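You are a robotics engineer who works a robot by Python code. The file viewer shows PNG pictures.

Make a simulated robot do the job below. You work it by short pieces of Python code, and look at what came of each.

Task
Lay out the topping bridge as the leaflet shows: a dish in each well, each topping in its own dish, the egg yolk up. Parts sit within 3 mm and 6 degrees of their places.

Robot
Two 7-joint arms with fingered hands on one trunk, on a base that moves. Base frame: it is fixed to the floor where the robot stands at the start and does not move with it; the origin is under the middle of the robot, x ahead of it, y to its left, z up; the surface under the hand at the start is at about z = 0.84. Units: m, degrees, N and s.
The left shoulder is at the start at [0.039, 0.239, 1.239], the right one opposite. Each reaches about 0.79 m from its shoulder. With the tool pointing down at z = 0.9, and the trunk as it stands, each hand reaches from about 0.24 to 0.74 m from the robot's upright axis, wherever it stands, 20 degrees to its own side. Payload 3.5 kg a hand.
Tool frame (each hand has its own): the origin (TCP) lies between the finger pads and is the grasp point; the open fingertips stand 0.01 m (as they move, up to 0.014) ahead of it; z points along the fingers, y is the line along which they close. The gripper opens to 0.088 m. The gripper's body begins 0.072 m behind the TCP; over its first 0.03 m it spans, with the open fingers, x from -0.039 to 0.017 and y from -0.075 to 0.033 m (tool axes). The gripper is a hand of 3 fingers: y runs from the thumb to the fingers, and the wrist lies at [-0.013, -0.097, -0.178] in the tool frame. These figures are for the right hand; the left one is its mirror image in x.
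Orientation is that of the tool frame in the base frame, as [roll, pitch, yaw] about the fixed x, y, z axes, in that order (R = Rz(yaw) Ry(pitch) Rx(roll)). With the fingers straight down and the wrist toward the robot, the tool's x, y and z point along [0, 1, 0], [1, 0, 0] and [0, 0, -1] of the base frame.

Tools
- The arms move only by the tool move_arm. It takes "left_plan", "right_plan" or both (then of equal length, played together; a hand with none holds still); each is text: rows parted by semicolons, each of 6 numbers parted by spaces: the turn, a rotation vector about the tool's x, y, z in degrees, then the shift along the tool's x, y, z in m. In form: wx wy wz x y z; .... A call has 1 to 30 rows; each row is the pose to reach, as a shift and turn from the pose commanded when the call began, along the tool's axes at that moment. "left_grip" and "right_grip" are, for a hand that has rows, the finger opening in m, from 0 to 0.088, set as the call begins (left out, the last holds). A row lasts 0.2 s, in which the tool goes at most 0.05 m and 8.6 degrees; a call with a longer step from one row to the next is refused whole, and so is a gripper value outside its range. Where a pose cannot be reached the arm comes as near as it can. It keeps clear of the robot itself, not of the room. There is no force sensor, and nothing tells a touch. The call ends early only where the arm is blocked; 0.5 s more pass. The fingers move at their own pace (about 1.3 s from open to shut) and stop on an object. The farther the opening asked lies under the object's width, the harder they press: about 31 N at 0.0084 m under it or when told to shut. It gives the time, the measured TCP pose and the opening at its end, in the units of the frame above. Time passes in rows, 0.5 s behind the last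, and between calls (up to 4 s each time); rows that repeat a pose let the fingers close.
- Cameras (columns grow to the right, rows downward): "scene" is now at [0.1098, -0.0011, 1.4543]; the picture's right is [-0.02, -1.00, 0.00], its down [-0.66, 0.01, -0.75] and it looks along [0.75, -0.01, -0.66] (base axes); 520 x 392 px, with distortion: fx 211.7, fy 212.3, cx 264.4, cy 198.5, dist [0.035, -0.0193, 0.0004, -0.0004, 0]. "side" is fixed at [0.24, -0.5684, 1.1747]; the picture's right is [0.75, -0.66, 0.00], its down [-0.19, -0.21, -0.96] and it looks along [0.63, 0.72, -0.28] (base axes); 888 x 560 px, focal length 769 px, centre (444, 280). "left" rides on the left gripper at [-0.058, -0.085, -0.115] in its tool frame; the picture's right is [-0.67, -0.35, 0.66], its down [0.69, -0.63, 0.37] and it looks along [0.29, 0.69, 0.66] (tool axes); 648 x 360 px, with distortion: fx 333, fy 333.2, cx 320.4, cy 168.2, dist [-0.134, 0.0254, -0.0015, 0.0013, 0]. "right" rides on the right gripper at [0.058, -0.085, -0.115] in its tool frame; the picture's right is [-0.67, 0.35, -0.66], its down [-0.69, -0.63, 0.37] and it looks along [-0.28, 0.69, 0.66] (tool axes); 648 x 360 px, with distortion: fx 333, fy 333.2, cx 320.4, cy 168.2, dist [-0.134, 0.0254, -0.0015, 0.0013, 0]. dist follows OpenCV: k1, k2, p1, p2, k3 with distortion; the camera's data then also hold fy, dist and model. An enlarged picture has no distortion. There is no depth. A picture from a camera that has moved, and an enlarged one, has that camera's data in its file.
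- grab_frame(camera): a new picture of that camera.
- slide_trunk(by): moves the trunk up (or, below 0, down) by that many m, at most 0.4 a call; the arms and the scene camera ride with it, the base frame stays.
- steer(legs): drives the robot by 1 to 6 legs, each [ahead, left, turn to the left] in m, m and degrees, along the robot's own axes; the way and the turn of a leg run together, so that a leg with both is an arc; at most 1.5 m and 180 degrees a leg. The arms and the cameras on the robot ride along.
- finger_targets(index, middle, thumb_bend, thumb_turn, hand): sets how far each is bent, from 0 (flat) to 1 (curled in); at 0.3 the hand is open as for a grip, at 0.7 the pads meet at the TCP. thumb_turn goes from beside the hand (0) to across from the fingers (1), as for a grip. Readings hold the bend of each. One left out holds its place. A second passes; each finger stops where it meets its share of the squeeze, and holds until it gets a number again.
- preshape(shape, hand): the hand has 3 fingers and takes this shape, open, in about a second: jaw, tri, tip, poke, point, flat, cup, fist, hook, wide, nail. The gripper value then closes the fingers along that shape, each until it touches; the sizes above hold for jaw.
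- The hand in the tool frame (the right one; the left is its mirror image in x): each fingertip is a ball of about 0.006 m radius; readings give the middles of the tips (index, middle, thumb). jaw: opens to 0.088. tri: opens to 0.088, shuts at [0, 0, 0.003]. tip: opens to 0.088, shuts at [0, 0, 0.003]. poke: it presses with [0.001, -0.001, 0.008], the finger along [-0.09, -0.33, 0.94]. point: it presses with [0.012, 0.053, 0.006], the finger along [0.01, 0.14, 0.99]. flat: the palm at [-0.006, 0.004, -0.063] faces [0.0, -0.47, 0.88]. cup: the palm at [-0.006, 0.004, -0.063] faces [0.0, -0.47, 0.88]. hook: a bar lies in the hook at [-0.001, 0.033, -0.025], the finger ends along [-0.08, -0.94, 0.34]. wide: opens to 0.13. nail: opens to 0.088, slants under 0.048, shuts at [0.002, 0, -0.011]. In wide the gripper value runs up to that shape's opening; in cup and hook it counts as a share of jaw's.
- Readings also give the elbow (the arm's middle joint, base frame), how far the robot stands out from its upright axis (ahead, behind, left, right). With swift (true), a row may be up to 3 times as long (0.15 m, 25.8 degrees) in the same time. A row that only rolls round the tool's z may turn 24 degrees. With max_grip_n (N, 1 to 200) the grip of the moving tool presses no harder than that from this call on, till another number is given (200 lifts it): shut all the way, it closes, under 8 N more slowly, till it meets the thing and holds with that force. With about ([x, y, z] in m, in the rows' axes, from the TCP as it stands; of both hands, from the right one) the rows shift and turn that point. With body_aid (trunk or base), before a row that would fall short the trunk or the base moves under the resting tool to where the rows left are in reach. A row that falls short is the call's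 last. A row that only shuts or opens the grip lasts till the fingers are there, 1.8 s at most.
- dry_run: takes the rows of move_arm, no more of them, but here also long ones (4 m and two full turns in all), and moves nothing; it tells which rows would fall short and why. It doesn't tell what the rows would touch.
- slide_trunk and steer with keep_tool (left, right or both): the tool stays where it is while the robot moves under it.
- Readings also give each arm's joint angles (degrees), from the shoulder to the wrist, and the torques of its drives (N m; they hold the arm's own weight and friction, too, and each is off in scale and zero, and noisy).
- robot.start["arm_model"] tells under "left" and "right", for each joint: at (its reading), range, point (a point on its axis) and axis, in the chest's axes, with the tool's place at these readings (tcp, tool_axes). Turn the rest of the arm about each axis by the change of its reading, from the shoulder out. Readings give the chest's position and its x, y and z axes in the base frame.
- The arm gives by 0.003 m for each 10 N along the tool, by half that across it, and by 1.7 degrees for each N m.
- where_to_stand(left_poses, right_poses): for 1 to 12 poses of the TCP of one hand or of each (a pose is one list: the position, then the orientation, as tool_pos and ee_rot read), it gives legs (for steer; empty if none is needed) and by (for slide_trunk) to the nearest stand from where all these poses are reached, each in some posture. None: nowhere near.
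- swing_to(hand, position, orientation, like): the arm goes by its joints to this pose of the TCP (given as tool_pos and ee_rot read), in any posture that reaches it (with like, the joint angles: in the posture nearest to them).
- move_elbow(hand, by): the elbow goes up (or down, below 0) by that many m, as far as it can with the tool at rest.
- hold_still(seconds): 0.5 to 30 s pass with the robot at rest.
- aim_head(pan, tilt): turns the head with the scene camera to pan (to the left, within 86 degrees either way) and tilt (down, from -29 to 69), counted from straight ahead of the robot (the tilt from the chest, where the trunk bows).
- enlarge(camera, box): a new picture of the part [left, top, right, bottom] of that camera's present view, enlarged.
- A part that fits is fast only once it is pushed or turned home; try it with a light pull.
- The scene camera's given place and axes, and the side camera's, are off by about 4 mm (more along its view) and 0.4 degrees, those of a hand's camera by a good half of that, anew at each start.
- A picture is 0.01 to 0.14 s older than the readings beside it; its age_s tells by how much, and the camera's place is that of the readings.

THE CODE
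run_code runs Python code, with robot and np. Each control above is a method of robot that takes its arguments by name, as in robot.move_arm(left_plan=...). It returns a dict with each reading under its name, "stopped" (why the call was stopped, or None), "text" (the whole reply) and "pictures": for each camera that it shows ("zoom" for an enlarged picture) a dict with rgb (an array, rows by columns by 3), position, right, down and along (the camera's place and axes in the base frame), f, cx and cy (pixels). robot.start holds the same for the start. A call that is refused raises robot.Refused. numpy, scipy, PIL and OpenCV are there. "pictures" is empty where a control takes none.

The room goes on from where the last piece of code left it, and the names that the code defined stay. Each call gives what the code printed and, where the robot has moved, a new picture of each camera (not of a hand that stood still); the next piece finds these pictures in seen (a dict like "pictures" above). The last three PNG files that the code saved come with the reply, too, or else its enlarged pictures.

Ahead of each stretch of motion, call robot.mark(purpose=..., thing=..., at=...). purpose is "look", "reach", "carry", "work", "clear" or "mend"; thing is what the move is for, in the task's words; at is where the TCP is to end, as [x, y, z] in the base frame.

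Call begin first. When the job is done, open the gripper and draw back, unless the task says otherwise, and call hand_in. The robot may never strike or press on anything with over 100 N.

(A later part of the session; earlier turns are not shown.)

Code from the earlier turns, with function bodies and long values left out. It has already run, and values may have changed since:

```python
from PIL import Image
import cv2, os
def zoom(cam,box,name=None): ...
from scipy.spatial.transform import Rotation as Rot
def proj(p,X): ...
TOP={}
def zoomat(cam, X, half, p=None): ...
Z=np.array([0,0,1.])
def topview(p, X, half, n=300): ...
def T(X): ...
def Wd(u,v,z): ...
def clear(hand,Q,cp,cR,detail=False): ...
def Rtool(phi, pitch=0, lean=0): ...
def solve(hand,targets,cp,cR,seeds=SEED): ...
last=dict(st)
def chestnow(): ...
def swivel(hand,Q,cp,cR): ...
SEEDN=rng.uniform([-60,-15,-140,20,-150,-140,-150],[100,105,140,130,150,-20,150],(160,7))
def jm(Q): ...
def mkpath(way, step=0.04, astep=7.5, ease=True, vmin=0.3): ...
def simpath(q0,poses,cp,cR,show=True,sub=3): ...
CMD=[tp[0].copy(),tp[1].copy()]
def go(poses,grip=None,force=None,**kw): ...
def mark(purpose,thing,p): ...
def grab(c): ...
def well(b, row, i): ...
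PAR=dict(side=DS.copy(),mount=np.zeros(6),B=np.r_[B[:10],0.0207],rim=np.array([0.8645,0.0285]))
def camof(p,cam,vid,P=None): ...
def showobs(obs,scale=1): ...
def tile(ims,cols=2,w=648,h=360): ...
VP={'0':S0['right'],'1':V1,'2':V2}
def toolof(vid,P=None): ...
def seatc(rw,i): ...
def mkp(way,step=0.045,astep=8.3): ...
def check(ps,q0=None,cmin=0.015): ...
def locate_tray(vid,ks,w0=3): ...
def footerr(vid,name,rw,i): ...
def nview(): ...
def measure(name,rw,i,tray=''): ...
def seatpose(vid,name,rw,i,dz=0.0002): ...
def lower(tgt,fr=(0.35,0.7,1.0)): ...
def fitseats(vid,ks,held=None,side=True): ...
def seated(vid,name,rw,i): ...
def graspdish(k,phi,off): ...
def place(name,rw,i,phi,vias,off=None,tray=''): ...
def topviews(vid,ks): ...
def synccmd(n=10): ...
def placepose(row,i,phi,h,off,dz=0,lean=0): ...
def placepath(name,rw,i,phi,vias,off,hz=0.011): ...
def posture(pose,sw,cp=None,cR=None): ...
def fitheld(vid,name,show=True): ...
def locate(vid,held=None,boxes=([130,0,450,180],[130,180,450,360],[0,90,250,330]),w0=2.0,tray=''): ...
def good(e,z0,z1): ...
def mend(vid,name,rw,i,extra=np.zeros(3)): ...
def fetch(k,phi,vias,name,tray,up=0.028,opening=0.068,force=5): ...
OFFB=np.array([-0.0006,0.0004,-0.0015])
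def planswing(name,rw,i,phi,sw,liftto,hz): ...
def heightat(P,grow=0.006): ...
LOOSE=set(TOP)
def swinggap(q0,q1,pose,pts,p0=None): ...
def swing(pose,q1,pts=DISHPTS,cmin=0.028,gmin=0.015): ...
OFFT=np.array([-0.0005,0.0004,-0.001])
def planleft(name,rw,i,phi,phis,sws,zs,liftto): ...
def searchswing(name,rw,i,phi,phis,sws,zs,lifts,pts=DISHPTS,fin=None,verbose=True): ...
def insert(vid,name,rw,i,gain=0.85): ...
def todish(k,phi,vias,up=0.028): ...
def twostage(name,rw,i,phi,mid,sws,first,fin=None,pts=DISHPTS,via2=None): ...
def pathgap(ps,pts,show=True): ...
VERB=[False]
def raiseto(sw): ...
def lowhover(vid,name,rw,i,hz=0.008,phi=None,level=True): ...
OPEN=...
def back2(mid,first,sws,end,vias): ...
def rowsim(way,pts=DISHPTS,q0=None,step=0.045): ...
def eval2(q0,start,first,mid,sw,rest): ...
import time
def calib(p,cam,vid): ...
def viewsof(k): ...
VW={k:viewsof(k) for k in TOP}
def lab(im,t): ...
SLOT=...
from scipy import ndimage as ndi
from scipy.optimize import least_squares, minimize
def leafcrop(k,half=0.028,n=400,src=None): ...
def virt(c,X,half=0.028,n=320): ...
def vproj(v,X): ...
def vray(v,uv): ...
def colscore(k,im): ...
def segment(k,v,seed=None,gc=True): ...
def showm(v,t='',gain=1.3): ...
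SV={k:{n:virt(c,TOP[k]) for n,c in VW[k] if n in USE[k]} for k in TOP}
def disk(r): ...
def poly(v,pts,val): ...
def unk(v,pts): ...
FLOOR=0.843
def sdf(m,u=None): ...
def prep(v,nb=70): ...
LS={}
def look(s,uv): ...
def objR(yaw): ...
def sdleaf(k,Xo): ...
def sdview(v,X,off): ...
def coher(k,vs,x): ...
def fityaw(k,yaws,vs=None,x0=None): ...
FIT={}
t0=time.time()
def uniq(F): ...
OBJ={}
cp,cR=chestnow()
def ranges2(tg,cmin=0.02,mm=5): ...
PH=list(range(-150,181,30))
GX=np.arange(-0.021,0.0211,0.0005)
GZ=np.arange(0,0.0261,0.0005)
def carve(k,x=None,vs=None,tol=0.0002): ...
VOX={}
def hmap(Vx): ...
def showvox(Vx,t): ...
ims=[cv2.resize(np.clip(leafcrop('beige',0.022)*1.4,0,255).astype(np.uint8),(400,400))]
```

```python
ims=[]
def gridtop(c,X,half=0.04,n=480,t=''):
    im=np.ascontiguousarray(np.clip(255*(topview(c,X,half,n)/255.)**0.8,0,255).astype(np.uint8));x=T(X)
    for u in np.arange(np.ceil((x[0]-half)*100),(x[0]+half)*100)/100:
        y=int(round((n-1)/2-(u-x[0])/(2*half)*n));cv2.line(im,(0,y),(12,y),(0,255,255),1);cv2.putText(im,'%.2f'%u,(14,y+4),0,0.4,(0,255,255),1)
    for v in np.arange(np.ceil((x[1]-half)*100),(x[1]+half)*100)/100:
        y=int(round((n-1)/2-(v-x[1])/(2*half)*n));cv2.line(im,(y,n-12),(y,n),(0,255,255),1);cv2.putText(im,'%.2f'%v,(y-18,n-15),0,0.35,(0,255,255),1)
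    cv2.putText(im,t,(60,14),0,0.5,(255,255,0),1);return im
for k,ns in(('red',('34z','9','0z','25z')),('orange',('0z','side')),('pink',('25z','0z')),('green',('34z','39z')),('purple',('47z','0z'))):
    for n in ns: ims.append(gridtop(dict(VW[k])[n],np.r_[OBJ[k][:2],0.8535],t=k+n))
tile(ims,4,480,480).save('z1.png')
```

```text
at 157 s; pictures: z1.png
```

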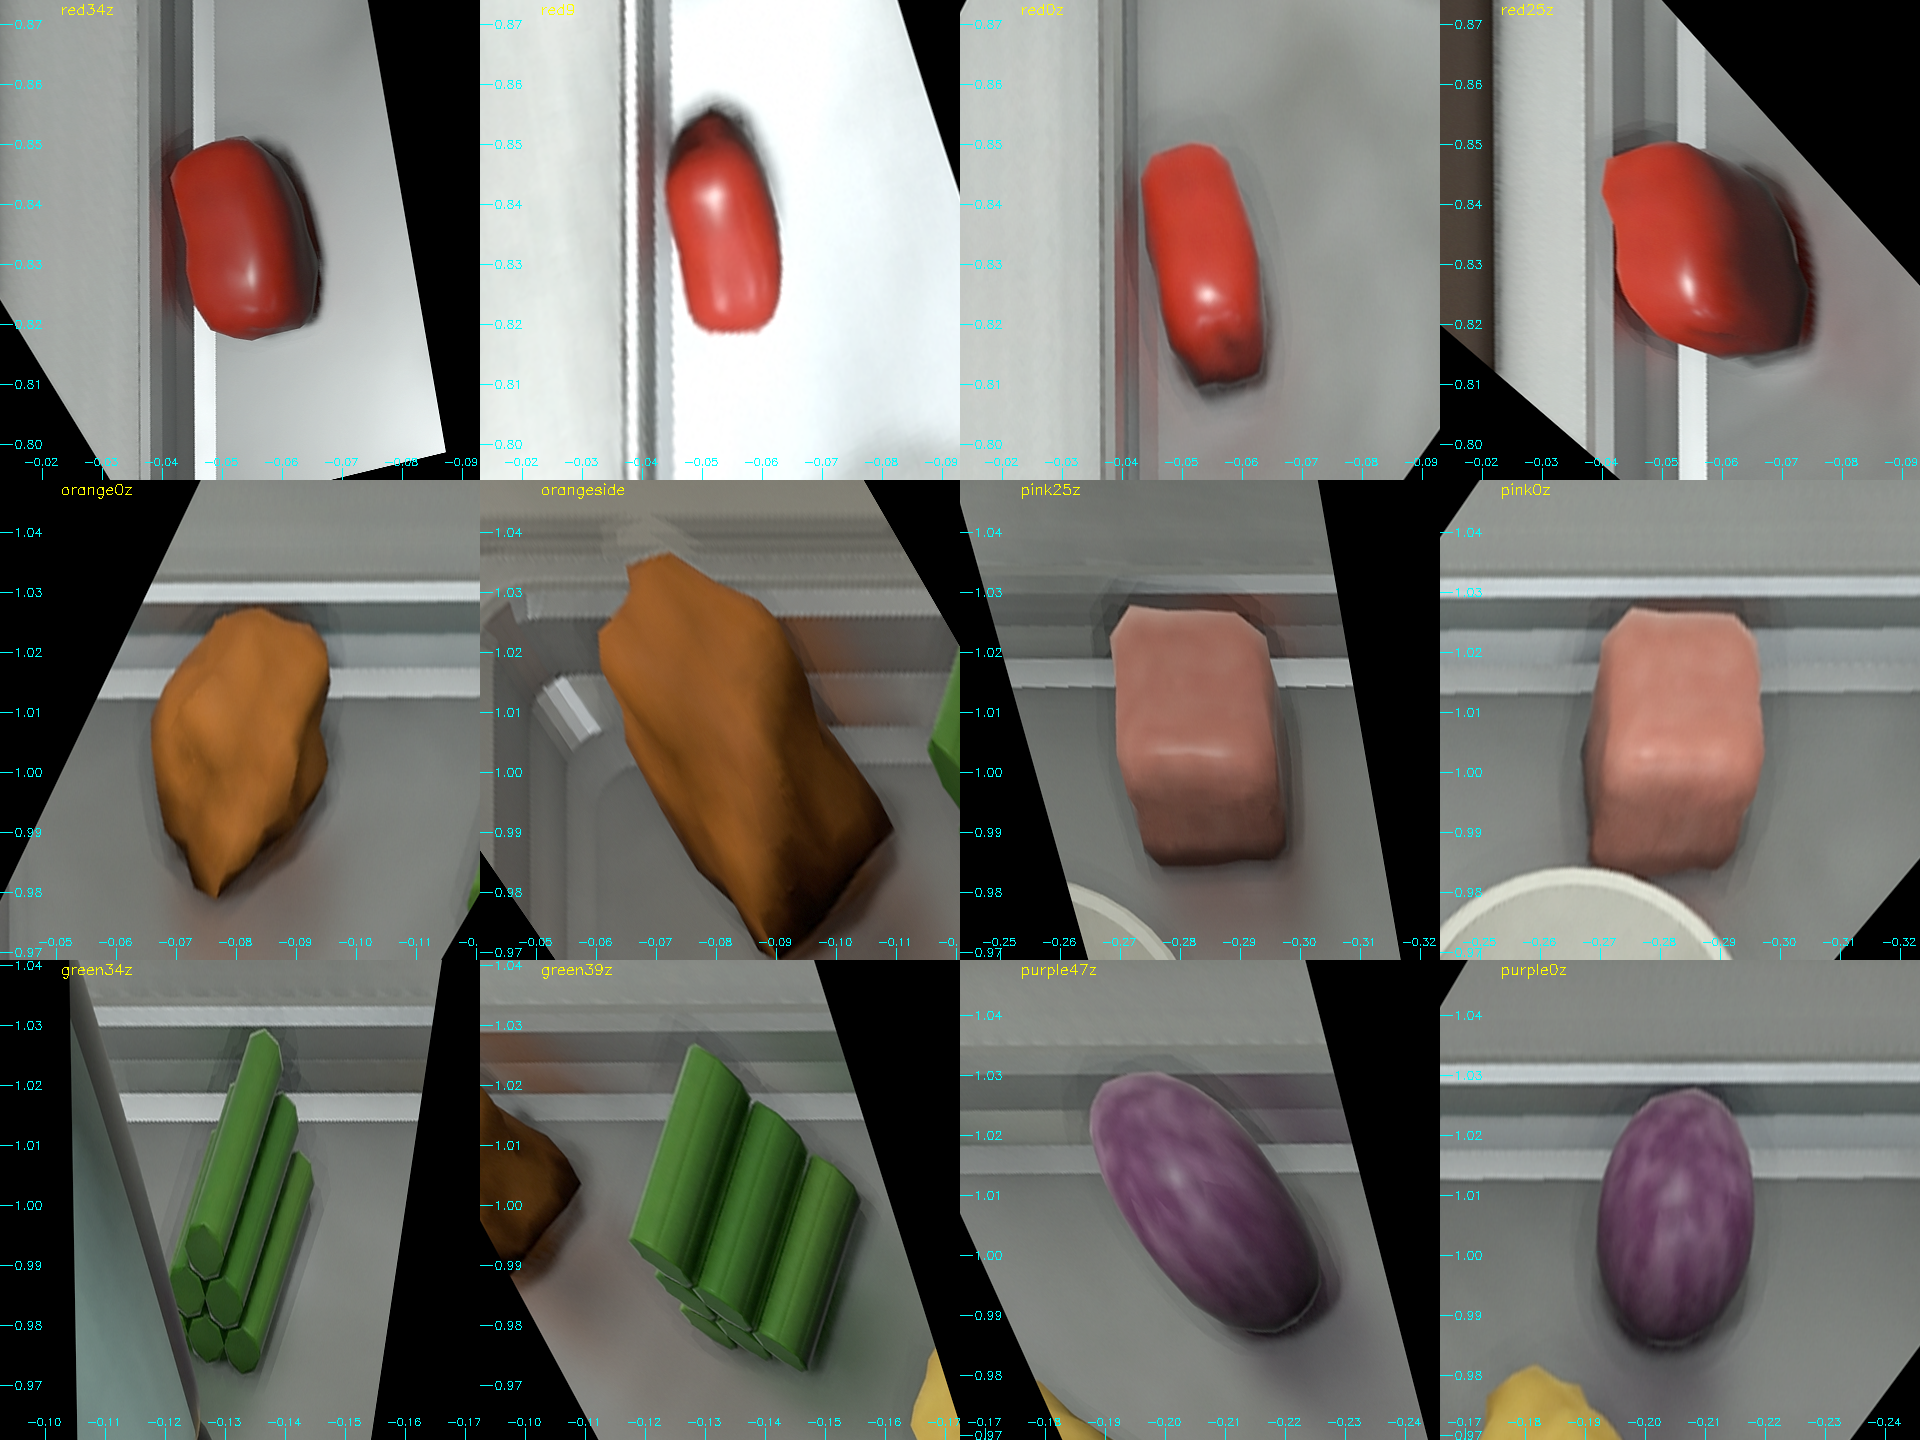

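```python
for k in OBJ: TOP[k][:2]=OBJ[k][:2]
HT=dict(green=0.0178,brown=0.0175,red=0.014,orange=0.018,beige=0.0175,pink=0.0155,yellow=0.021,black=0.0165,purple=0.019)
YAW0=np.degrees(PAR['B'][2])-8
def grasptop(k,phi,hz,pitch=0,lean=0,ctr=(-0.002,0,0.003),off=None,shift=(0,0)):
    R=Rtool(phi,pitch,lean);c=np.r_[OBJ[k][:2],FLOOR+hz]+objR(OBJ[k][2])@np.r_[shift,0]
    return c-R@np.array(ctr)-(OFFT if off is None else off),R
cp,cR=chestnow()
g=grasptop('beige',78,0.0125);print(T(g[0]))
VERB[0]=False
for mid in [(Wd(0.875,0.335,0.975),Rtool(60)),(Wd(0.86,0.33,0.965),Rtool(64))]:
    back2(mid,[(CMD[0]+Z*0.03+CMD[1][:,1]*0.001,Rtool(55)),(Wd(0.84,0.348,0.94),Rtool(60))],(8,0),g,[(Wd(0.875,0.2,0.96),Rtool(64)),(Wd(0.86,0.0,0.935),Rtool(70)),(g[0]+Z*0.05+Wd(0.01,0.02,0),g[1])])
p1=mkp([tuple(CMD),(CMD[0]+Z*0.03+CMD[1][:,1]*0.001,Rtool(55)),(Wd(0.85,0.335,0.945),Rtool(60)),(Wd(0.87,0.2,0.96),Rtool(64)),(Wd(0.86,0.0,0.935),Rtool(70)),(g[0]+Z*0.05,g[1]),g])
qq=simpath(last['right_joint angles'],p1,cp,cR)
```

```text
[ 0.76885887 -0.2027876   0.8595    ]
stage1 [0.875 0.335 0.975] [ 19.  96. -40.  82.  87. -40.  49.] sw 24 {'leaf': np.float64(0.03), 'table': np.float64(0.059)} [0.033 0.048 0.069 0.082]
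   8 [  5.  88. -15.  81.  83. -51.  47.] dz -0.044 -> [-60.   5.  61. 101. 116. -81. -51.] sw -14 {'table': np.float64(0.014)} min|q6| 30 maxq2 101
   0 [  3.  82.  -6.  81.  80. -57.  46.] dz -0.067 -> [-60.   5.  61. 101. 116. -81. -51.] sw -14 {'leaf': np.float64(0.048), 'table': np.float64(0.014)} min|q6| 40 maxq2 88
stage1 [0.86  0.33  0.965] [ 17.  97. -40.  85.  86. -36.  47.] sw 26 {'leaf': np.float64(0.03), 'table': np.float64(0.056)} [0.03  0.043 0.043 0.054]
   8 [  1.  87. -12.  84.  82. -50.  44.] dz -0.051 -> [-60.   5.  61. 101. 116. -81. -51.] sw -14 {'table': np.float64(0.014)} min|q6| 33 maxq2 97
   0 [ -0.  81.  -4.  84.  80. -56.  43.] dz -0.075 -> [-60.   5.  61. 101. 116. -81. -51.] sw -14 {'leaf': np.float64(0.047), 'table': np.float64(0.014)} min|q6| 42 maxq2 85
[0.817 0.353 0.905] [ 21.  84. -41.  87.  63. -50.  77.] err 0.000 sw 15 leaf 0.030
[0.839 0.344 0.937] [ 19.  91. -41.  87.  72. -43.  65.] err 0.000 sw 20 leaf 0.048
[0.858 0.31  0.952] [ 13.  99. -41.  89.  78. -33.  57.] err 0.000 sw 30 leaf 0.060
[0.866 0.266 0.957] [  4. 109. -43.  95.  76. -20.  58.] err 0.000 sw 44 shelf 0.049
[0.869 0.222 0.96 ] [  5. 117. -55. 100.  53.  -7.  78.] err 0.000 sw 56 shelf 0.041
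[0.87  0.177 0.959] [ 42. 120. -95. 105.  23.  -4.  99.] err 0.000 sw 56 shelf 0.042
[0.869 0.133 0.955] [  64.  126. -119.  107.   12.   -1.   99.] err 0.000 sw 54 shelf 0.048
[0.867 0.089 0.949] [  74.  133. -131.  108.    7.    2.   94.] err 0.000 sw 52 shelf 0.060
[0.864 0.045 0.942] [  79.  140. -138.  108.    2.    7.   89.] err 0.000 sw 51 shelf 0.075
[0.86  0.001 0.935] [  82.  145. -143.  107.   -2.   12.   83.] err 0.005 sw 51 table 0.089
[ 0.85  -0.042  0.931] [  81.  145. -145.  107.    3.   18.   69.] err 0.040 sw 54 table 0.080
[ 0.834 -0.083  0.929] [  75.  145. -145.  108.   21.   25.   45.] err 0.069 sw 59 table 0.089
[ 0.815 -0.123  0.926] [  66.  145. -145.  109.   38.   37.   20.] err 0.099 sw 68 shelf 0.079
[ 0.793 -0.162  0.923] [  59.  143. -145.  110.   42.   50.    5.] err 0.149 sw 76 shelf 0.074
[ 0.771 -0.199  0.914] [   8.  102. -145.  107.   58.  104.  -32.] err 0.000 sw 144 table 0.069
[ 0.769 -0.203  0.879] [   6.   94. -143.  103.   62.  107.  -34.] err 0.000 sw 149 table 0.034
[ 0.769 -0.203  0.859] [   5.   90. -142.  101.   64.  107.  -34.] err 0.000 sw 151 table 0.014
at 157 s; pictures: none, as the robot has not moved
```

```python
mid=(Wd(0.875,0.335,0.975),Rtool(60))
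p1=mkp([tuple(CMD),(CMD[0]+Z*0.03+CMD[1][:,1]*0.0005,Rtool(55)),(Wd(0.84,0.348,0.94),Rtool(60)),mid]);assert check(p1)
mark('clear','dish',mid[0]);go(p1)
vid=nview();ob=locate(vid,w0=3.0);tile(showobs(ob)+[grab('right')['rgb']]).save('z1.png')
mark('reach','beige topping',g[0]);raiseto(-1);synccmd()
cp,cR=chestnow()
hov=(g[0]+Z*0.04,g[1])
ps,qq=rowsim([tuple(CMD),(Wd(0.875,0.2,0.962),Rtool(64)),(Wd(0.86,0.0,0.935),Rtool(70)),hov],OPEN);print(qq[:,1].round(0),check(ps))
```

```text
4 rows; pred q [ 19.  96. -40.  82.  87. -40.  49.] sw 24 jm 51 {'leaf': 0.03, 'table': 0.059} every row is in reach
t 157.8 stop None | TCP(uvz) [0.8757 0.3356 0.9745] phi 60.0 zax [-0.004  0.004 -1.   ] w 0.0657 | q [18.4, 96.7, -39.6, 82.1, 87.7, -39.0, 47.9] elb [ 0.772 -0.014  1.263] chest z 1.2388
EXTRA {"right joints allow a turn about the tool's z of": [110.0, 0.0]}
   err mm [ 0.7  0.6 -0.5] deg [-0.1  0.3  0. ] swivel 24 leaf 0.072 tips [[0.0051, 0.0392, 0.0034], [-0.0112, 0.0391, 0.0028], [0.0, -0.0402, 0.0021]]
view 52 [-2.1  0.   1.  -0.2 -0.9 -0.1] n 387 med 0.2 inl 0.99 | true-cmd uvz [ 0.6  1.4 -2.4] [-0.14  0.37  0.05] {'sB0': [0.6, 0.0], 'sB1': [-1.0, 0.8], 'sF0': [-0.7, 0.3], 'sF1': [0.3, 0.3]}
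want [  2.  82.  -5.  81.  81. -58.  45.] -0.071
t 159.0 stop None | TCP(uvz) [0.8764 0.3355 0.9745] phi 59.9 zax [-0.002  0.003 -1.   ] w 0.0657 | q [2.6, 83.1, -6.7, 81.1, 81.2, -56.3, 45.8] elb [ 0.771 -0.034  1.199] chest z 1.2389
{} swivel 1
sync: dpos [-0.2  0.9 -0.3] drot [-0.05  0.02 -0.02] rms 0.00056
14 rows q [-64.   6.  63. 106. 120. -82. -46.] sw -13 leaf [67, 72, 74, 76, 77, 78, 79, 95, 122, 153, 166, 166, 172, 177] {} gap 0.025
14 rows; pred q [-64.   6.  63. 106. 120. -82. -46.] sw -13 jm 2 {'table': 0.054} every row is in reach
[86. 89. 85. 78. 71. 65. 55. 46. 37. 29. 21. 14.  8.  6.] True
at 159 s; pictures: scene, right, side, z1.png
```

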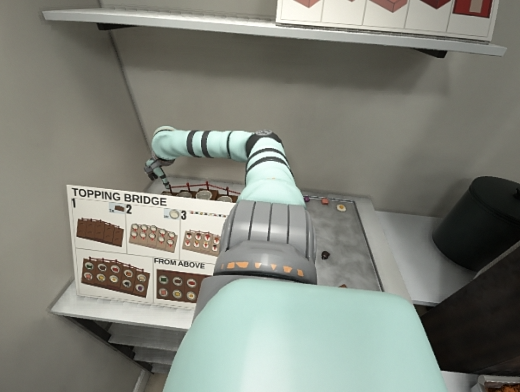

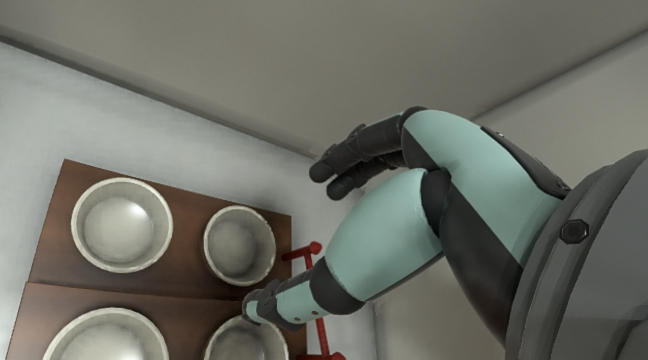

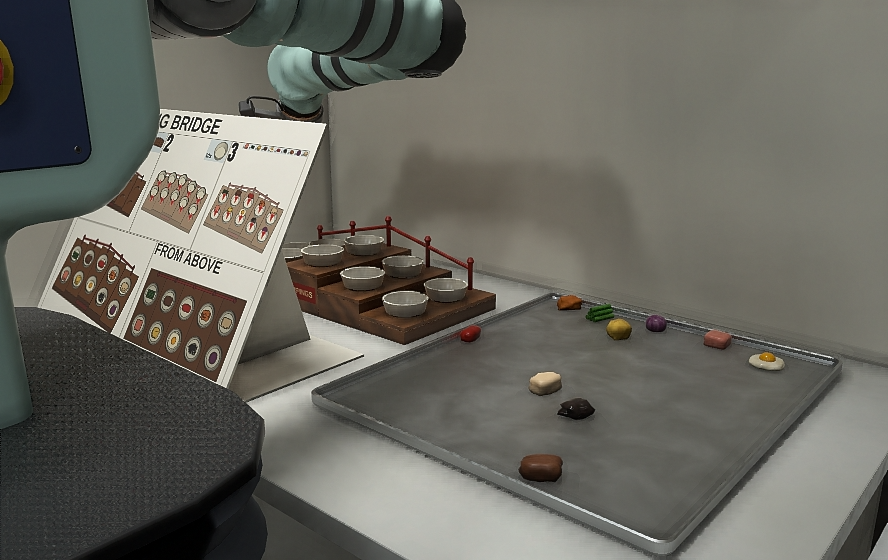

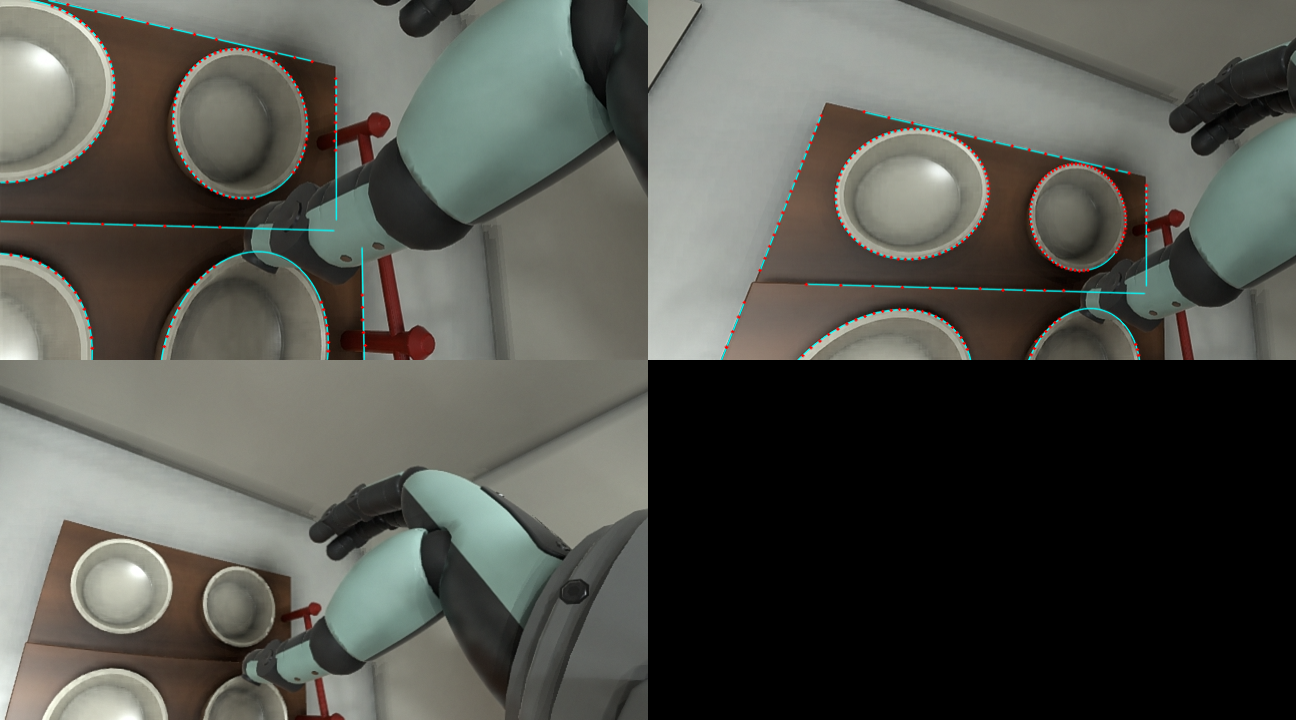

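```python
go(ps,grip=0.033)
SIDE0=zoom('side',[470,270,640,420])
vid=nview()
def tview(k,vid,X=None,half=0.028):
    X=TOP[k] if X is None else X
    v=virt(camof(zoomat('right',X,half*1.15,VP[vid]),'right',vid),X,half);v['X']=np.array(X).copy();v['vid']=vid;segment(k,v);return v
def sview(k,X=None,half=0.028):
    X=TOP[k] if X is None else X
    v=virt(camof(zoomat('side',X,half*1.15),'side',None),X,half);v['X']=np.array(X).copy();segment(k,v);return v
v=tview('beige',vid);vb1=v
tile([showm(v),SIDE0['rgb']],2,640,560).save('z1.png')
```

```text
t 162.8 stop None | TCP(uvz) [ 0.7694 -0.2043  0.9001] phi 78.0 zax [-0.003  0.001 -1.   ] w 0.0332 | q [-58.6, 3.3, 69.2, 106.0, 119.3, -90.8, -42.2] elb [ 0.476 -0.343  1.091] chest z 1.2381
EXTRA {"right joints allow a turn about the tool's z of": [30.0, -200.0]}
   err mm [ 0.5 -1.5  0.6] deg [0.  0.2 0. ] swivel -20 leaf 0.182 tips [[0.0044, 0.0229, 0.0024], [-0.0098, 0.0221, 0.0018], [0.0001, -0.0223, 0.0023]]
at 163 s; pictures: scene, right, side, z1.png
```

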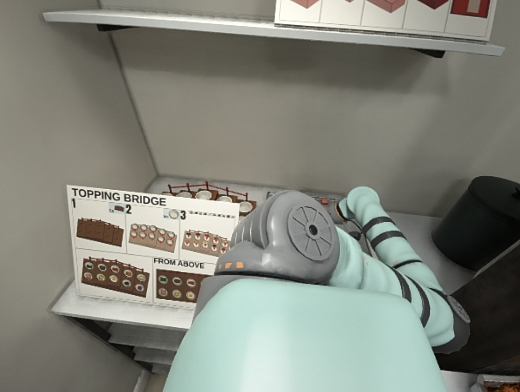

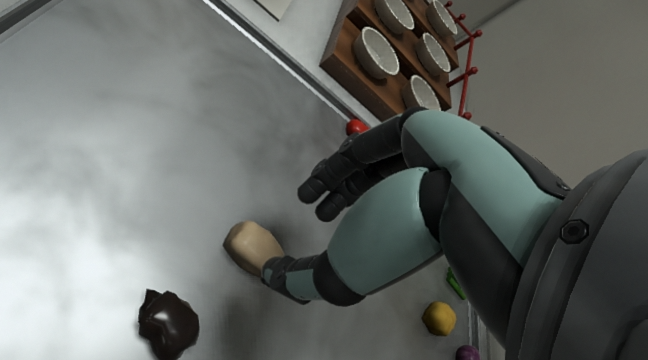

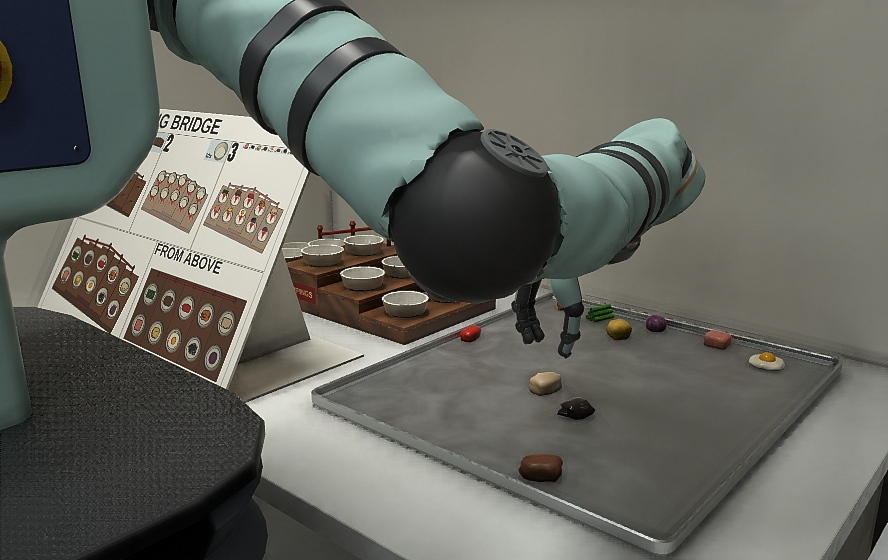

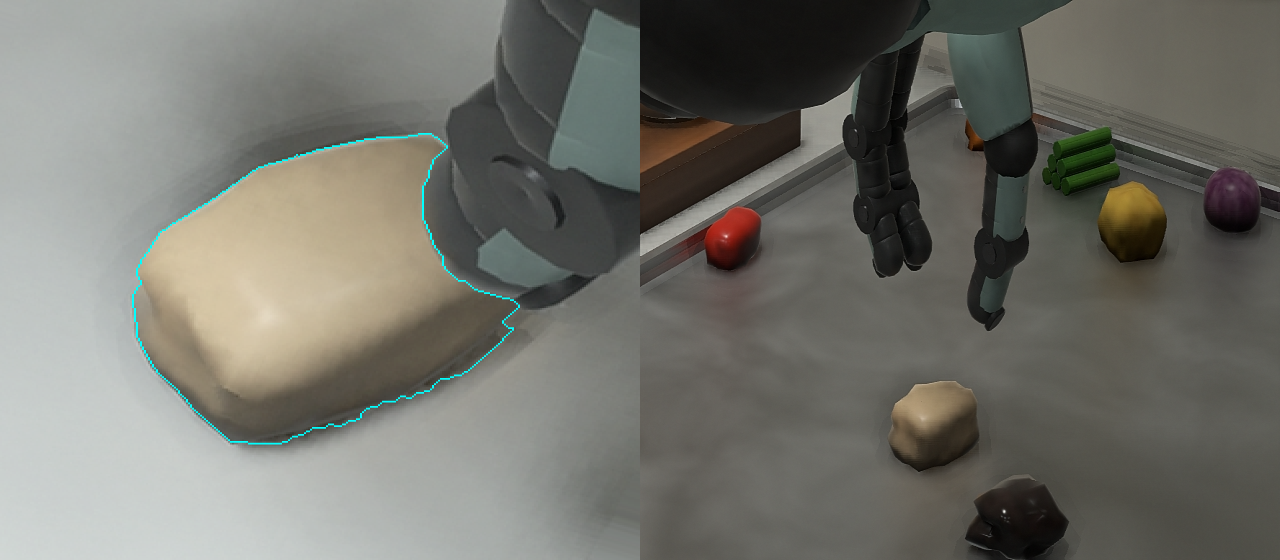

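```python
ob=locate(vid,w0=3.0,boxes=([290,0,500,130],))
p,R=toolof(vid);tips=np.array(last['right_fingertips'])
zs=camof(zoomat('side',p+Z*0.015,0.04),'side',None);vv=virt(zs,p+Z*0.015,0.04,800);im=np.clip(255*(vv['rgb']/255.)**0.55,0,255).astype(np.uint8).copy()
for t in np.array([[0.005,0.0225,0.003],[-0.009,0.0225,0.003],[0,-0.0225,0.0025]]):
    c=vproj(vv,p+R@t);cv2.circle(im,tuple(np.round(c).astype(int)),60,(0,255,255),1)
    for dz in(0.01,0.02,0.03):
        q=np.round(vproj(vv,p+R@(t-[0,0,dz]))).astype(int);cv2.drawMarker(im,tuple(q),(255,255,0),0,8)
print('view dir in tool',(R.T@vv['along']).round(2),'right in tool',(R.T@vv['right']).round(2))
Image.fromarray(im).save('z1.png')
NEW={k:tview(k,vid) for k in('black','yellow','purple','green')}
tile([showm(v,k) for k,v in NEW.items()],4,320,320).save('z2.png')
```

```text
view 53 [ 0.  -0.9  0.4  0.4 -1.7 -1.2] n 397 med 0.54 inl 0.98 | true-cmd uvz [-0.5 -1.1 -1.1] [ 0.12  0.26 -0.11] {'sB1': [-1.0, 0.8], 'sB2': [-0.8, -1.4], 'sB3': [-0.5, -0.0], 'sB4': [0.1, 0.4], 'sF3': [1.1, -1.3], 'sF4': [-0.4, -0.4]}
view dir in tool [-0.67  0.66  0.33] right in tool [-0.7  -0.71 -0.  ]
at 163 s; pictures: z1.png, z2.png
```

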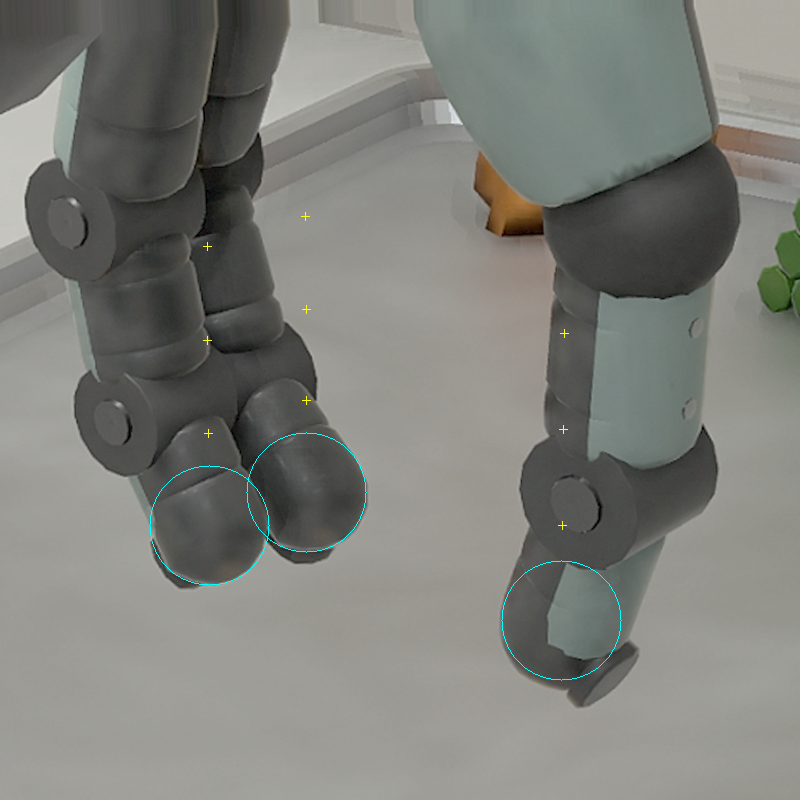

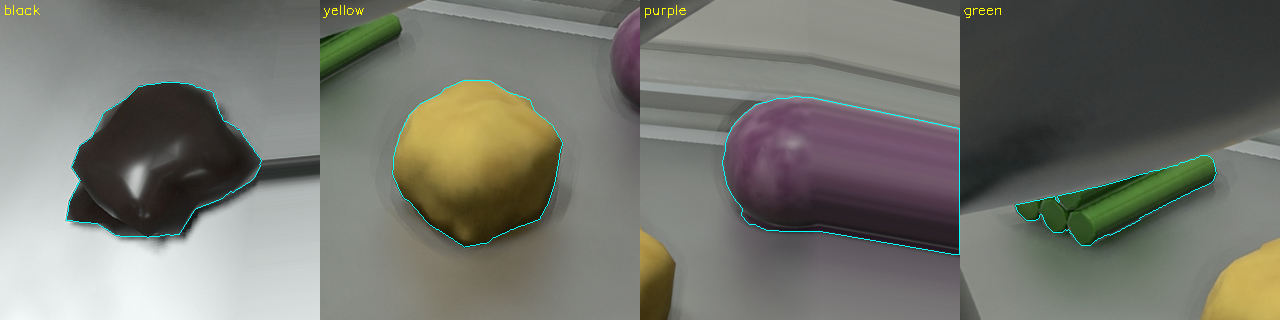

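```python
def thumbocc(v,vid,tips=None,grow=0.0015):
    tips=np.array(last['right_fingertips']) if tips is None else tips;p,R=toolof(vid);t=tips[2];n=v['rgb'].shape[0];u=np.zeros((n,n),np.uint8)
    top=np.array([0,-0.037,-0.04])
    chain=[(t,0.0062),(t+[0,-0.0045,0.002],0.006),(t+[0,-0.008,-0.0145],0.0098),(np.array([0,0.55*t[1]-0.022,-0.028]),0.009),(np.array([0,0.4*t[1]-0.0265,-0.043]),0.0115),(np.array([-0.001,-0.03,-0.075]),0.017)]
    for (a,ra),(b,rb) in zip(chain[:-1],chain[1:]):
        for f in np.linspace(0,1,7):
            X=p+R@(a+(b-a)*f);d=(X-v['position'])@v['along'];c=vproj(v,X);cv2.circle(u,tuple(np.round(c).astype(int)),int((ra+(rb-ra)*f+grow)/d*v['f']),1,-1)
    v['u']=u>0;return v
def showv(v,t='',P=None):
    o=showm(v,t)
    if 'u' in v:
        for c in cv2.findContours(v['u'].astype(np.uint8),cv2.RETR_EXTERNAL,cv2.CHAIN_APPROX_NONE)[0]: cv2.polylines(o,[c],True,(255,0,255),1)
    if P is not None:
        for q in P: cv2.circle(o,tuple(np.round(q).astype(int)),1,(255,0,0),-1)
    return o
MOD={}
def mkmodel(k,tol=0.0001):
    Vx=carve(k,tol=tol);Vx[:,:,GZ>HT[k]+1e-6]=False;VOX[k]=Vx
    s=Vx&~ndi.binary_erosion(Vx);I=np.argwhere(s);MOD[k]=np.c_[GX[I[:,0]],GX[I[:,1]],GZ[I[:,2]]]
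def contour3(k,v,p,R):
    X=p+MOD[k]@R.T;uv=vproj(v,X);n=v['rgb'].shape[0];m=np.zeros((n,n),np.uint8);q=np.round(uv).astype(int).clip(0,n-1);m[q[:,1],q[:,0]]=1
    m=ndi.binary_fill_holes(cv2.morphologyEx(m,cv2.MORPH_CLOSE,disk(5))).astype(np.uint8);cs=max(cv2.findContours(m,cv2.RETR_EXTERNAL,cv2.CHAIN_APPROX_NONE)[0],key=cv2.contourArea)[:,0]
    from scipy.spatial import cKDTree
    d,j=cKDTree(uv).query(cs[::2]);j=np.unique(j[d<0.8]);return j
def fitpose(k,vs,p,R,sig=(.003,.003,.001,3,3,10),it=6,show=False):
    p0,R0=p.copy(),R.copy();sig=np.r_[sig[:3],np.radians(sig[3:])];x=np.zeros(6);c0=np.array([0,0,HT[k]/2])
    def pose(x):
        Rn=Rot.from_rotvec(x[3:]).as_matrix()@R0;return p0+R0@c0+x[:3]-Rn@c0,Rn
    for v in vs: v['sd0']=ndi.gaussian_filter(sdf(v['m']),1.0);v['ud']=ndi.binary_dilation(v.get('u',np.zeros_like(v['m']))|~v['ok'],iterations=3)
    for n in range(it):
        J=[]
        for v in vs:
            pp,RR=pose(x);j=contour3(k,v,pp,RR);q=np.round(vproj(v,pp+MOD[k][j]@RR.T)).astype(int).clip(0,v['m'].shape[0]-1);J.append(j[~v['ud'][q[:,1],q[:,0]]])
        def res(z):
            pp,RR=pose((z-10)*sig);r=[look(v['sd0'],vproj(v,pp+MOD[k][j]@RR.T))*np.linalg.norm(v['X']-v['position'])/v['f'] for v,j in zip(vs,J)]
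            r=np.concatenate(r)/0.0003;s=3 if n<2 else 1.0
            return np.r_[np.sign(r)*s*np.sqrt(np.log1p((r/s)**2))*0.35,z-10]
        f=least_squares(res,x/sig+10,diff_step=0.002,max_nfev=10);x=(f.x-10)*sig
    pp,RR=pose(x);sd=np.sqrt(np.diag(np.linalg.inv(f.jac.T@f.jac)))*sig
    r=np.concatenate([look(v['sd0'],vproj(v,pp+MOD[k][j]@RR.T))*np.linalg.norm(v['X']-v['position'])/v['f'] for v,j in zip(vs,J)])
    print('  fit',k,'d(uvz) mm',(T(x[:3])*1e3).round(1),'rot',np.degrees(T(x[3:])).round(1),'| n',len(r),'med %.2f mean %.2f'%(np.median(abs(r))*1e3,r.mean()*1e3),'sd',(sd[:3]*1e3).round(1),np.degrees(sd[3:]).round(1))
    return pp,RR,[showv(v,k,vproj(v,pp+MOD[k][j]@RR.T)) for v,j in zip(vs,J)]
def refit(k,show=True):
    vs=list(SV[k].values())
    for v in vs: prep(v)
    b=np.r_[OBJ[k][:3],np.concatenate([v.get('off',np.zeros(2)) for v in vs])];sc=np.r_[.001,.001,3,[.001]*2*len(vs)]
    f=least_squares(lambda z:coher(k,vs,b+(z-10)*sc),np.full(len(b),10.),diff_step=0.01,loss='soft_l1',max_nfev=25);x=b+(f.x-10)*sc;OBJ[k]=x;TOP[k][:2]=x[:2]
    for v,o in zip(vs,x[3:].reshape(-1,2)): v['off']=o
    if show: print(k,'cost %.1f'%f.cost,T(np.r_[x[:2],0])[:2].round(4),'yaw %.1f'%x[2],{n:(v['off']*1e3).round(1).tolist() for n,v in SV[k].items()})
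    mkmodel(k)
def objpose(k): return np.r_[OBJ[k][:2],FLOOR],objR(OBJ[k][2])
vb1=thumbocc(tview('beige',vid),vid)
mkmodel('beige');pp,RR,ims=fitpose('beige',[vb1],*objpose('beige'),sig=(.003,.003,.0005,.3,.3,5))
SV['yellow'][vid]=NEW['yellow'];unk(NEW['black'],[(255,150),(319,150),(319,185),(255,185)]);SV['black'][vid]=NEW['black']
refit('black');refit('yellow')
for v in SV['yellow'].values():prep(v)
print([(round(float(c),1),round(float(x[2]),1)) for c,x in uniq(fityaw('yellow',(-120,-100,50,70,90)))])
tile(ims,1,640,640).save('z1.png')
```

```text
fit beige d(uvz) mm [0.3 0.3 0.2] rot [-0.  -0.   0.1] | n 139 med 0.20 mean -0.24 sd [0.2 0.3 0.4] [0.3 0.2 1.5]
black cost 15.2 [ 0.7423 -0.2561] yaw 60.8 {'side': [-0.0, 0.0], '0z': [-0.0, 0.2], '24z': [0.0, -0.2], '25z': [-0.2, -0.6], '30z': [-0.1, 0.1], '53': [0.1, -0.3]}
yellow cost 2.6 [ 0.9575 -0.1829] yaw -114.3 {'side': [-0.1, 0.0], '0z': [-0.2, 0.2], '39z': [0.4, 0.7], '53': [-0.3, -0.4]}
[(2.6, -114.3), (2.6, 67.0), (5.3, 86.5)]
at 163 s; pictures: z1.png
```

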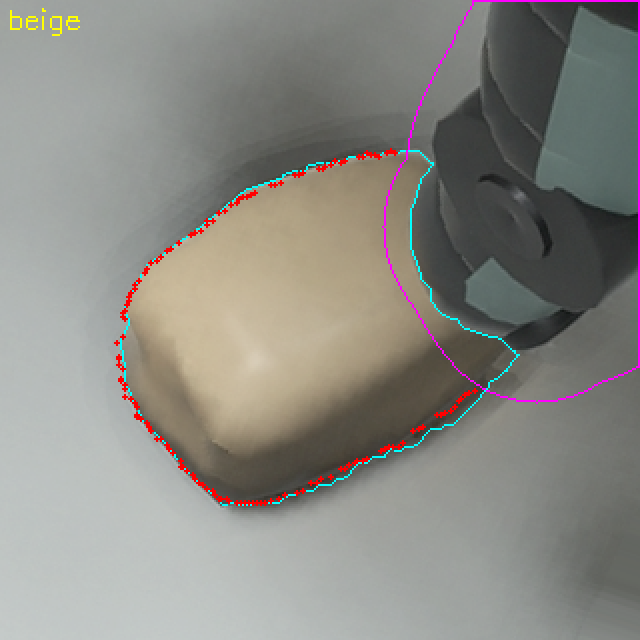

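```python
off=toolof(vid)[0]-CMD[0]-(pp-objpose('beige')[0])*np.array([1,1,0]);print(T(off)*1e3)
g=grasptop('beige',77.8,0.0135,off=off)
mark('reach','beige topping',g[0])
go(mkpath([tuple(CMD),g],step=0.03))
vid=nview();va=thumbocc(tview('beige',vid),vid);vid_a=vid
go([g],grip=0.0,force=3);print(last['right_bend'])
vid=nview();vb=thumbocc(tview('beige',vid),vid)
pa,Ra,i1=fitpose('beige',[va],*objpose('beige'),sig=(.003,.003,.001,.3,.3,2))
pb,Rb,i2=fitpose('beige',[vb],pa,Ra,sig=(.003,.003,.0005,2,2,6))
vs=sview('beige')
tile(i1+i2+[showm(vs)],3,560,560).save('z1.png')
```

```text
[-0.7785928  -1.35996324 -1.13501213]
t 163.8 stop None | TCP(uvz) [ 0.7698 -0.2017  0.8609] phi 78.0 zax [-0.005  0.001 -1.   ] w 0.0332 | q [-54.3, 2.4, 67.8, 101.3, 115.2, -89.1, -47.1] elb [ 0.479 -0.326  1.068] chest z 1.2381
EXTRA {"right joints allow a turn about the tool's z of": [30.0, -200.0]}
   err mm [ 0.6 -0.7  0.3] deg [ 0.   0.3 -0.2] swivel -22 leaf 0.174 tips [[0.0044, 0.0229, 0.0024], [-0.0098, 0.0221, 0.0018], [0.0001, -0.0223, 0.0023]]
t 165.1 stop None | TCP(uvz) [ 0.7698 -0.2018  0.8613] phi 78.0 zax [-0.003  0.001 -1.   ] w 0.0161 | q [-54.4, 2.4, 67.8, 101.4, 115.1, -89.1, -47.0] elb [ 0.479 -0.326  1.068] chest z 1.2381
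EXTRA {"right joints allow a turn about the tool's z of": [30.0, -200.0]}
   err mm [ 0.6 -0.8  0.7] deg [ 0.   0.2 -0.2] swivel -22 leaf 0.175 tips [[0.0047, 0.0144, 0.0032], [-0.0105, 0.0123, 0.0031], [0.0003, -0.0163, 0.0029]]
[0.63, 0.63, 0.63, 1.0]
  fit beige d(uvz) mm [0.8 0.4 0.1] rot [-0.   0.  -0.7] | n 120 med 0.15 mean -0.05 sd [0.3 0.5 0.7] [0.3 0.3 1.1]
  fit beige d(uvz) mm [ 0.  -0.8  0. ] rot [-0.3 -0.5  0.4] | n 126 med 0.22 mean -0.10 sd [0.2 0.4 0.4] [1.5 1.3 1.6]
at 165 s; pictures: scene, right, side, z1.png
```

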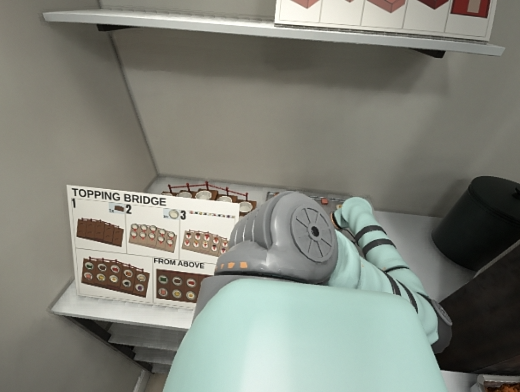

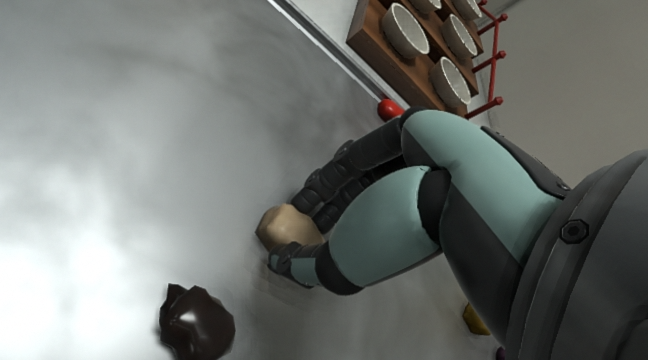

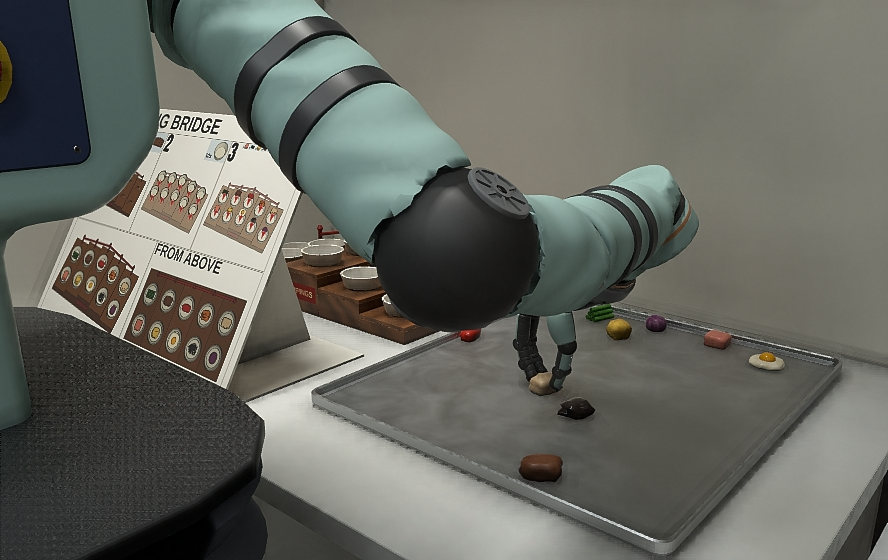

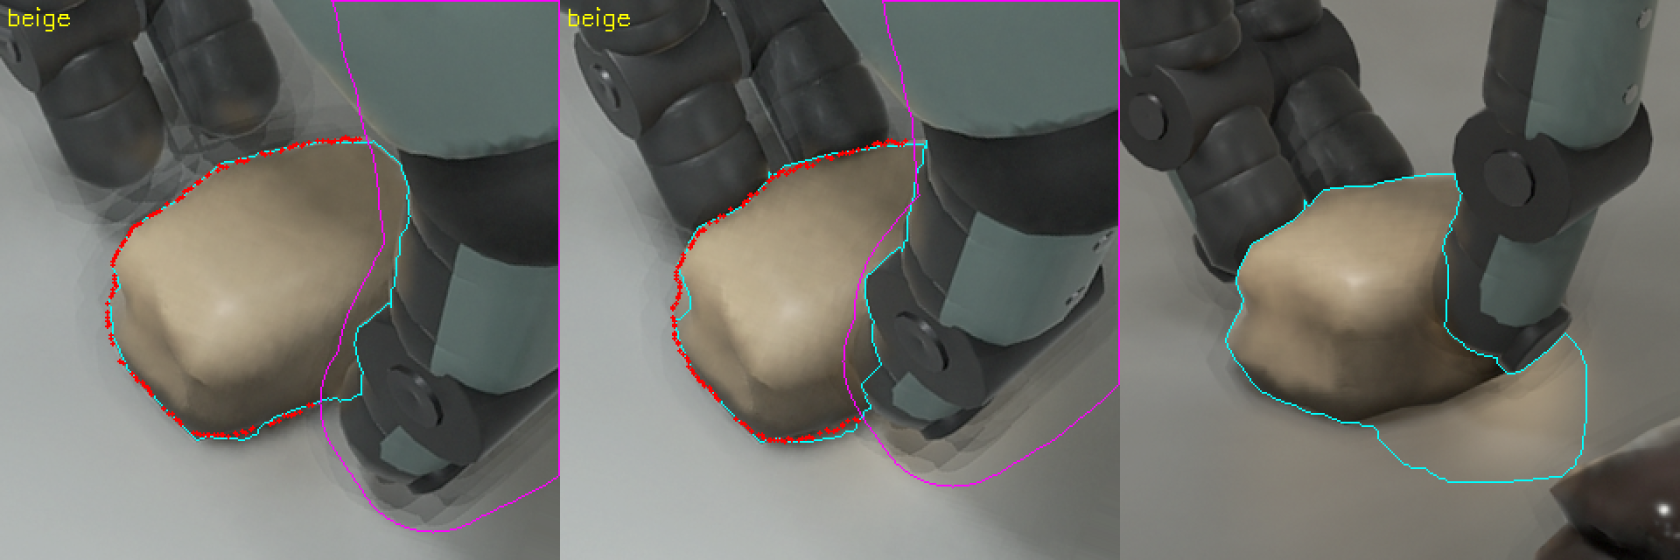

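```python
HP={}
def sethold(k,vid,po,Ro):
    p,R=toolof(vid);HP[k]=(R.T@(po-p),R.T@Ro);e=Rot.from_matrix(HP[k][1]@Rtool(0).T@objR(0)).as_rotvec(degrees=True) if 0 else None
    a=HP[k][1][:,0];print('in hand: base centre',(HP[k][0]*1e3).round(1),'a-axis angle %.1f'%np.degrees(np.arctan2(a[0],a[1])),'up',HP[k][1][:,2].round(3))
def heldpose(k,vid):
    p,R=toolof(vid);return p+R@HP[k][0],R@HP[k][1]
DEPTH=0.018
def target(k):
    rw,i=SLOT[k];c=seatc(rw,i);w=well(PAR['B'],rw,i);return np.r_[(c[:2]+w[:2])/2,c[2]-DEPTH]
def relpose(k,drop,off,yaw=None,bias=(0,0),level=1.0,Rbase=None):
    # commanded tool pose that holds the topping level, 'drop' above its place
    Ro=objR(YAW0 if yaw is None else yaw);R=Ro@HP[k][1].T
    p=target(k)+Z*drop-R@HP[k][0]+R[:,0]*bias[0]+R[:,1]*bias[1];return p-off,R
def fingerpts(tips):
    P=[]
    for j,t in enumerate(tips):
        s=np.sign(t[1]);sl=np.radians(30)
        d=np.array([0,-s*np.sin(sl),np.cos(sl)]);nb=np.array([0,s*np.cos(sl),np.sin(sl)])
        for a in np.radians(np.arange(0,360,30)):
            P.append(t+[0,s*0.0066,0.0046]+0.0042*(np.cos(a)*d+np.sin(a)*np.array([1,0,0])))
            for l in(0,0.004,0.008): P.append(t-d*l+0.006*(np.cos(a)*nb+np.sin(a)*np.array([1,0,0])))
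            for e in(35,65): P.append(t+0.006*(np.cos(np.radians(e))*(np.cos(a)*nb+np.sin(a)*np.array([1,0,0]))+np.sin(np.radians(e))*d))
    return np.array(P).reshape(len(tips),-1,3)
def dishgap(k,p,R,tips):
    c=seatc(*SLOT[k]);X=p+fingerpts(np.array(tips))@R.T-c;r=np.hypot(X[...,0],X[...,1]);z=X[...,2]
    g=np.where(z<0,0.0263+0.26*z-r,np.hypot(np.maximum(0,np.maximum(0.0263-r,r-0.029)),z));return (g.min(1)*1e3).round(1)
def tiph(k,p,R,tips): return ((p+np.array(tips)@R.T-seatc(*SLOT[k]))[:,2]*1e3).round(1)
sethold('beige',vid,pb,Rb)
for drop in(0.004,0.006,0.007,0.008,0.009):
    p,R=relpose('beige',drop,np.zeros(3))
    print(drop,'tip h',tiph('beige',p,R,last['right_fingertips']),'held',dishgap('beige',p,R,last['right_fingertips']),'open',dishgap('beige',p,R,[[0.005,0.0155,0.003],[-0.009,0.0145,0.003],[0,-0.0202,0.003]]))
fin=relpose('beige',0.008,OFFB);print(T(fin[0]),T(fin[1][:,1]),T(fin[1][:,2]))
LOOSE.discard('beige')
TOPPTS=np.array([[x,y,0.017] for x in(-.018,.018) for y in(-.012,.012)]+[[0,0.028,0.01],[0,-0.028,0.01]])
cp,cR=chestnow();VERB[0]=True
hov=(fin[0]+Z*0.018,fin[1])
ps,qq=rowsim([tuple(CMD),(CMD[0]+Z*0.028,CMD[1]),(Wd(0.86,-0.04,0.925),Rtool(20)),hov],TOPPTS);pathgap(ps,TOPPTS);print(qq.round(0));print(check(ps))
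```

```text
in hand: base centre [-1.9 -0.9 16.7] a-axis angle -0.6 up [ 0.013  0.004 -1.   ]
0.004 tip h [-0.3 -0.4 -0.2] held [0.6 1.2 1.6] open [-0.4  0.  -2.2]
0.006 tip h [1.7 1.6 1.8] held [1.2 1.7 2.1] open [ 0.1  0.5 -1.5]
0.007 tip h [2.7 2.6 2.8] held [1.4 2.  2.4] open [ 0.3  0.8 -1.3]
0.008 tip h [3.7 3.6 3.8] held [1.7 2.2 2.7] open [ 0.8  1.2 -0.6]
0.009 tip h [4.7 4.6 4.8] held [2.1 2.6 3.2] open [1.1 1.5 0.1]
[0.89666685 0.04153251 0.88771288] [0.99986588 0.01586715 0.00405687] [ 0.00384576  0.01331294 -0.99990398]
12 rows q [ -17.   22.   55.  113.   41. -107.   75.] sw -58 leaf [174, 179, 181, 182, 160, 124, 92, 71, 63, 49, 45, 42] {} gap 0.019
gaps [23. 37. 45. 52. 57. 61. 41. 42. 42. 19. 11.  6.]
[[ -57.    3.   68.  105.  116.  -89.  -43.]
 [ -58.    2.   69.  109.  114.  -86.  -37.]
 [ -57.    1.   69.  113.  108.  -82.  -28.]
 [ -56.    1.   69.  117.  100.  -78.  -17.]
 [ -54.    3.   68.  120.   91.  -77.   -3.]
 [ -51.    6.   67.  123.   81.  -78.   12.]
 [ -46.    9.   65.  124.   71.  -82.   27.]
 [ -41.   13.   63.  124.   63.  -88.   41.]
 [ -34.   16.   61.  123.   57.  -95.   54.]
 [ -27.   19.   59.  120.   50. -102.   64.]
 [ -20.   21.   56.  115.   44. -105.   72.]
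 [ -17.   22.   55.  113.   41. -107.   75.]]
12 rows; pred q [ -17.   22.   55.  113.   41. -107.   75.] sw -58 jm 8 {'leaf': 0.042, 'table': 0.038} every row is in reach
True
at 165 s; pictures: scene, side
```

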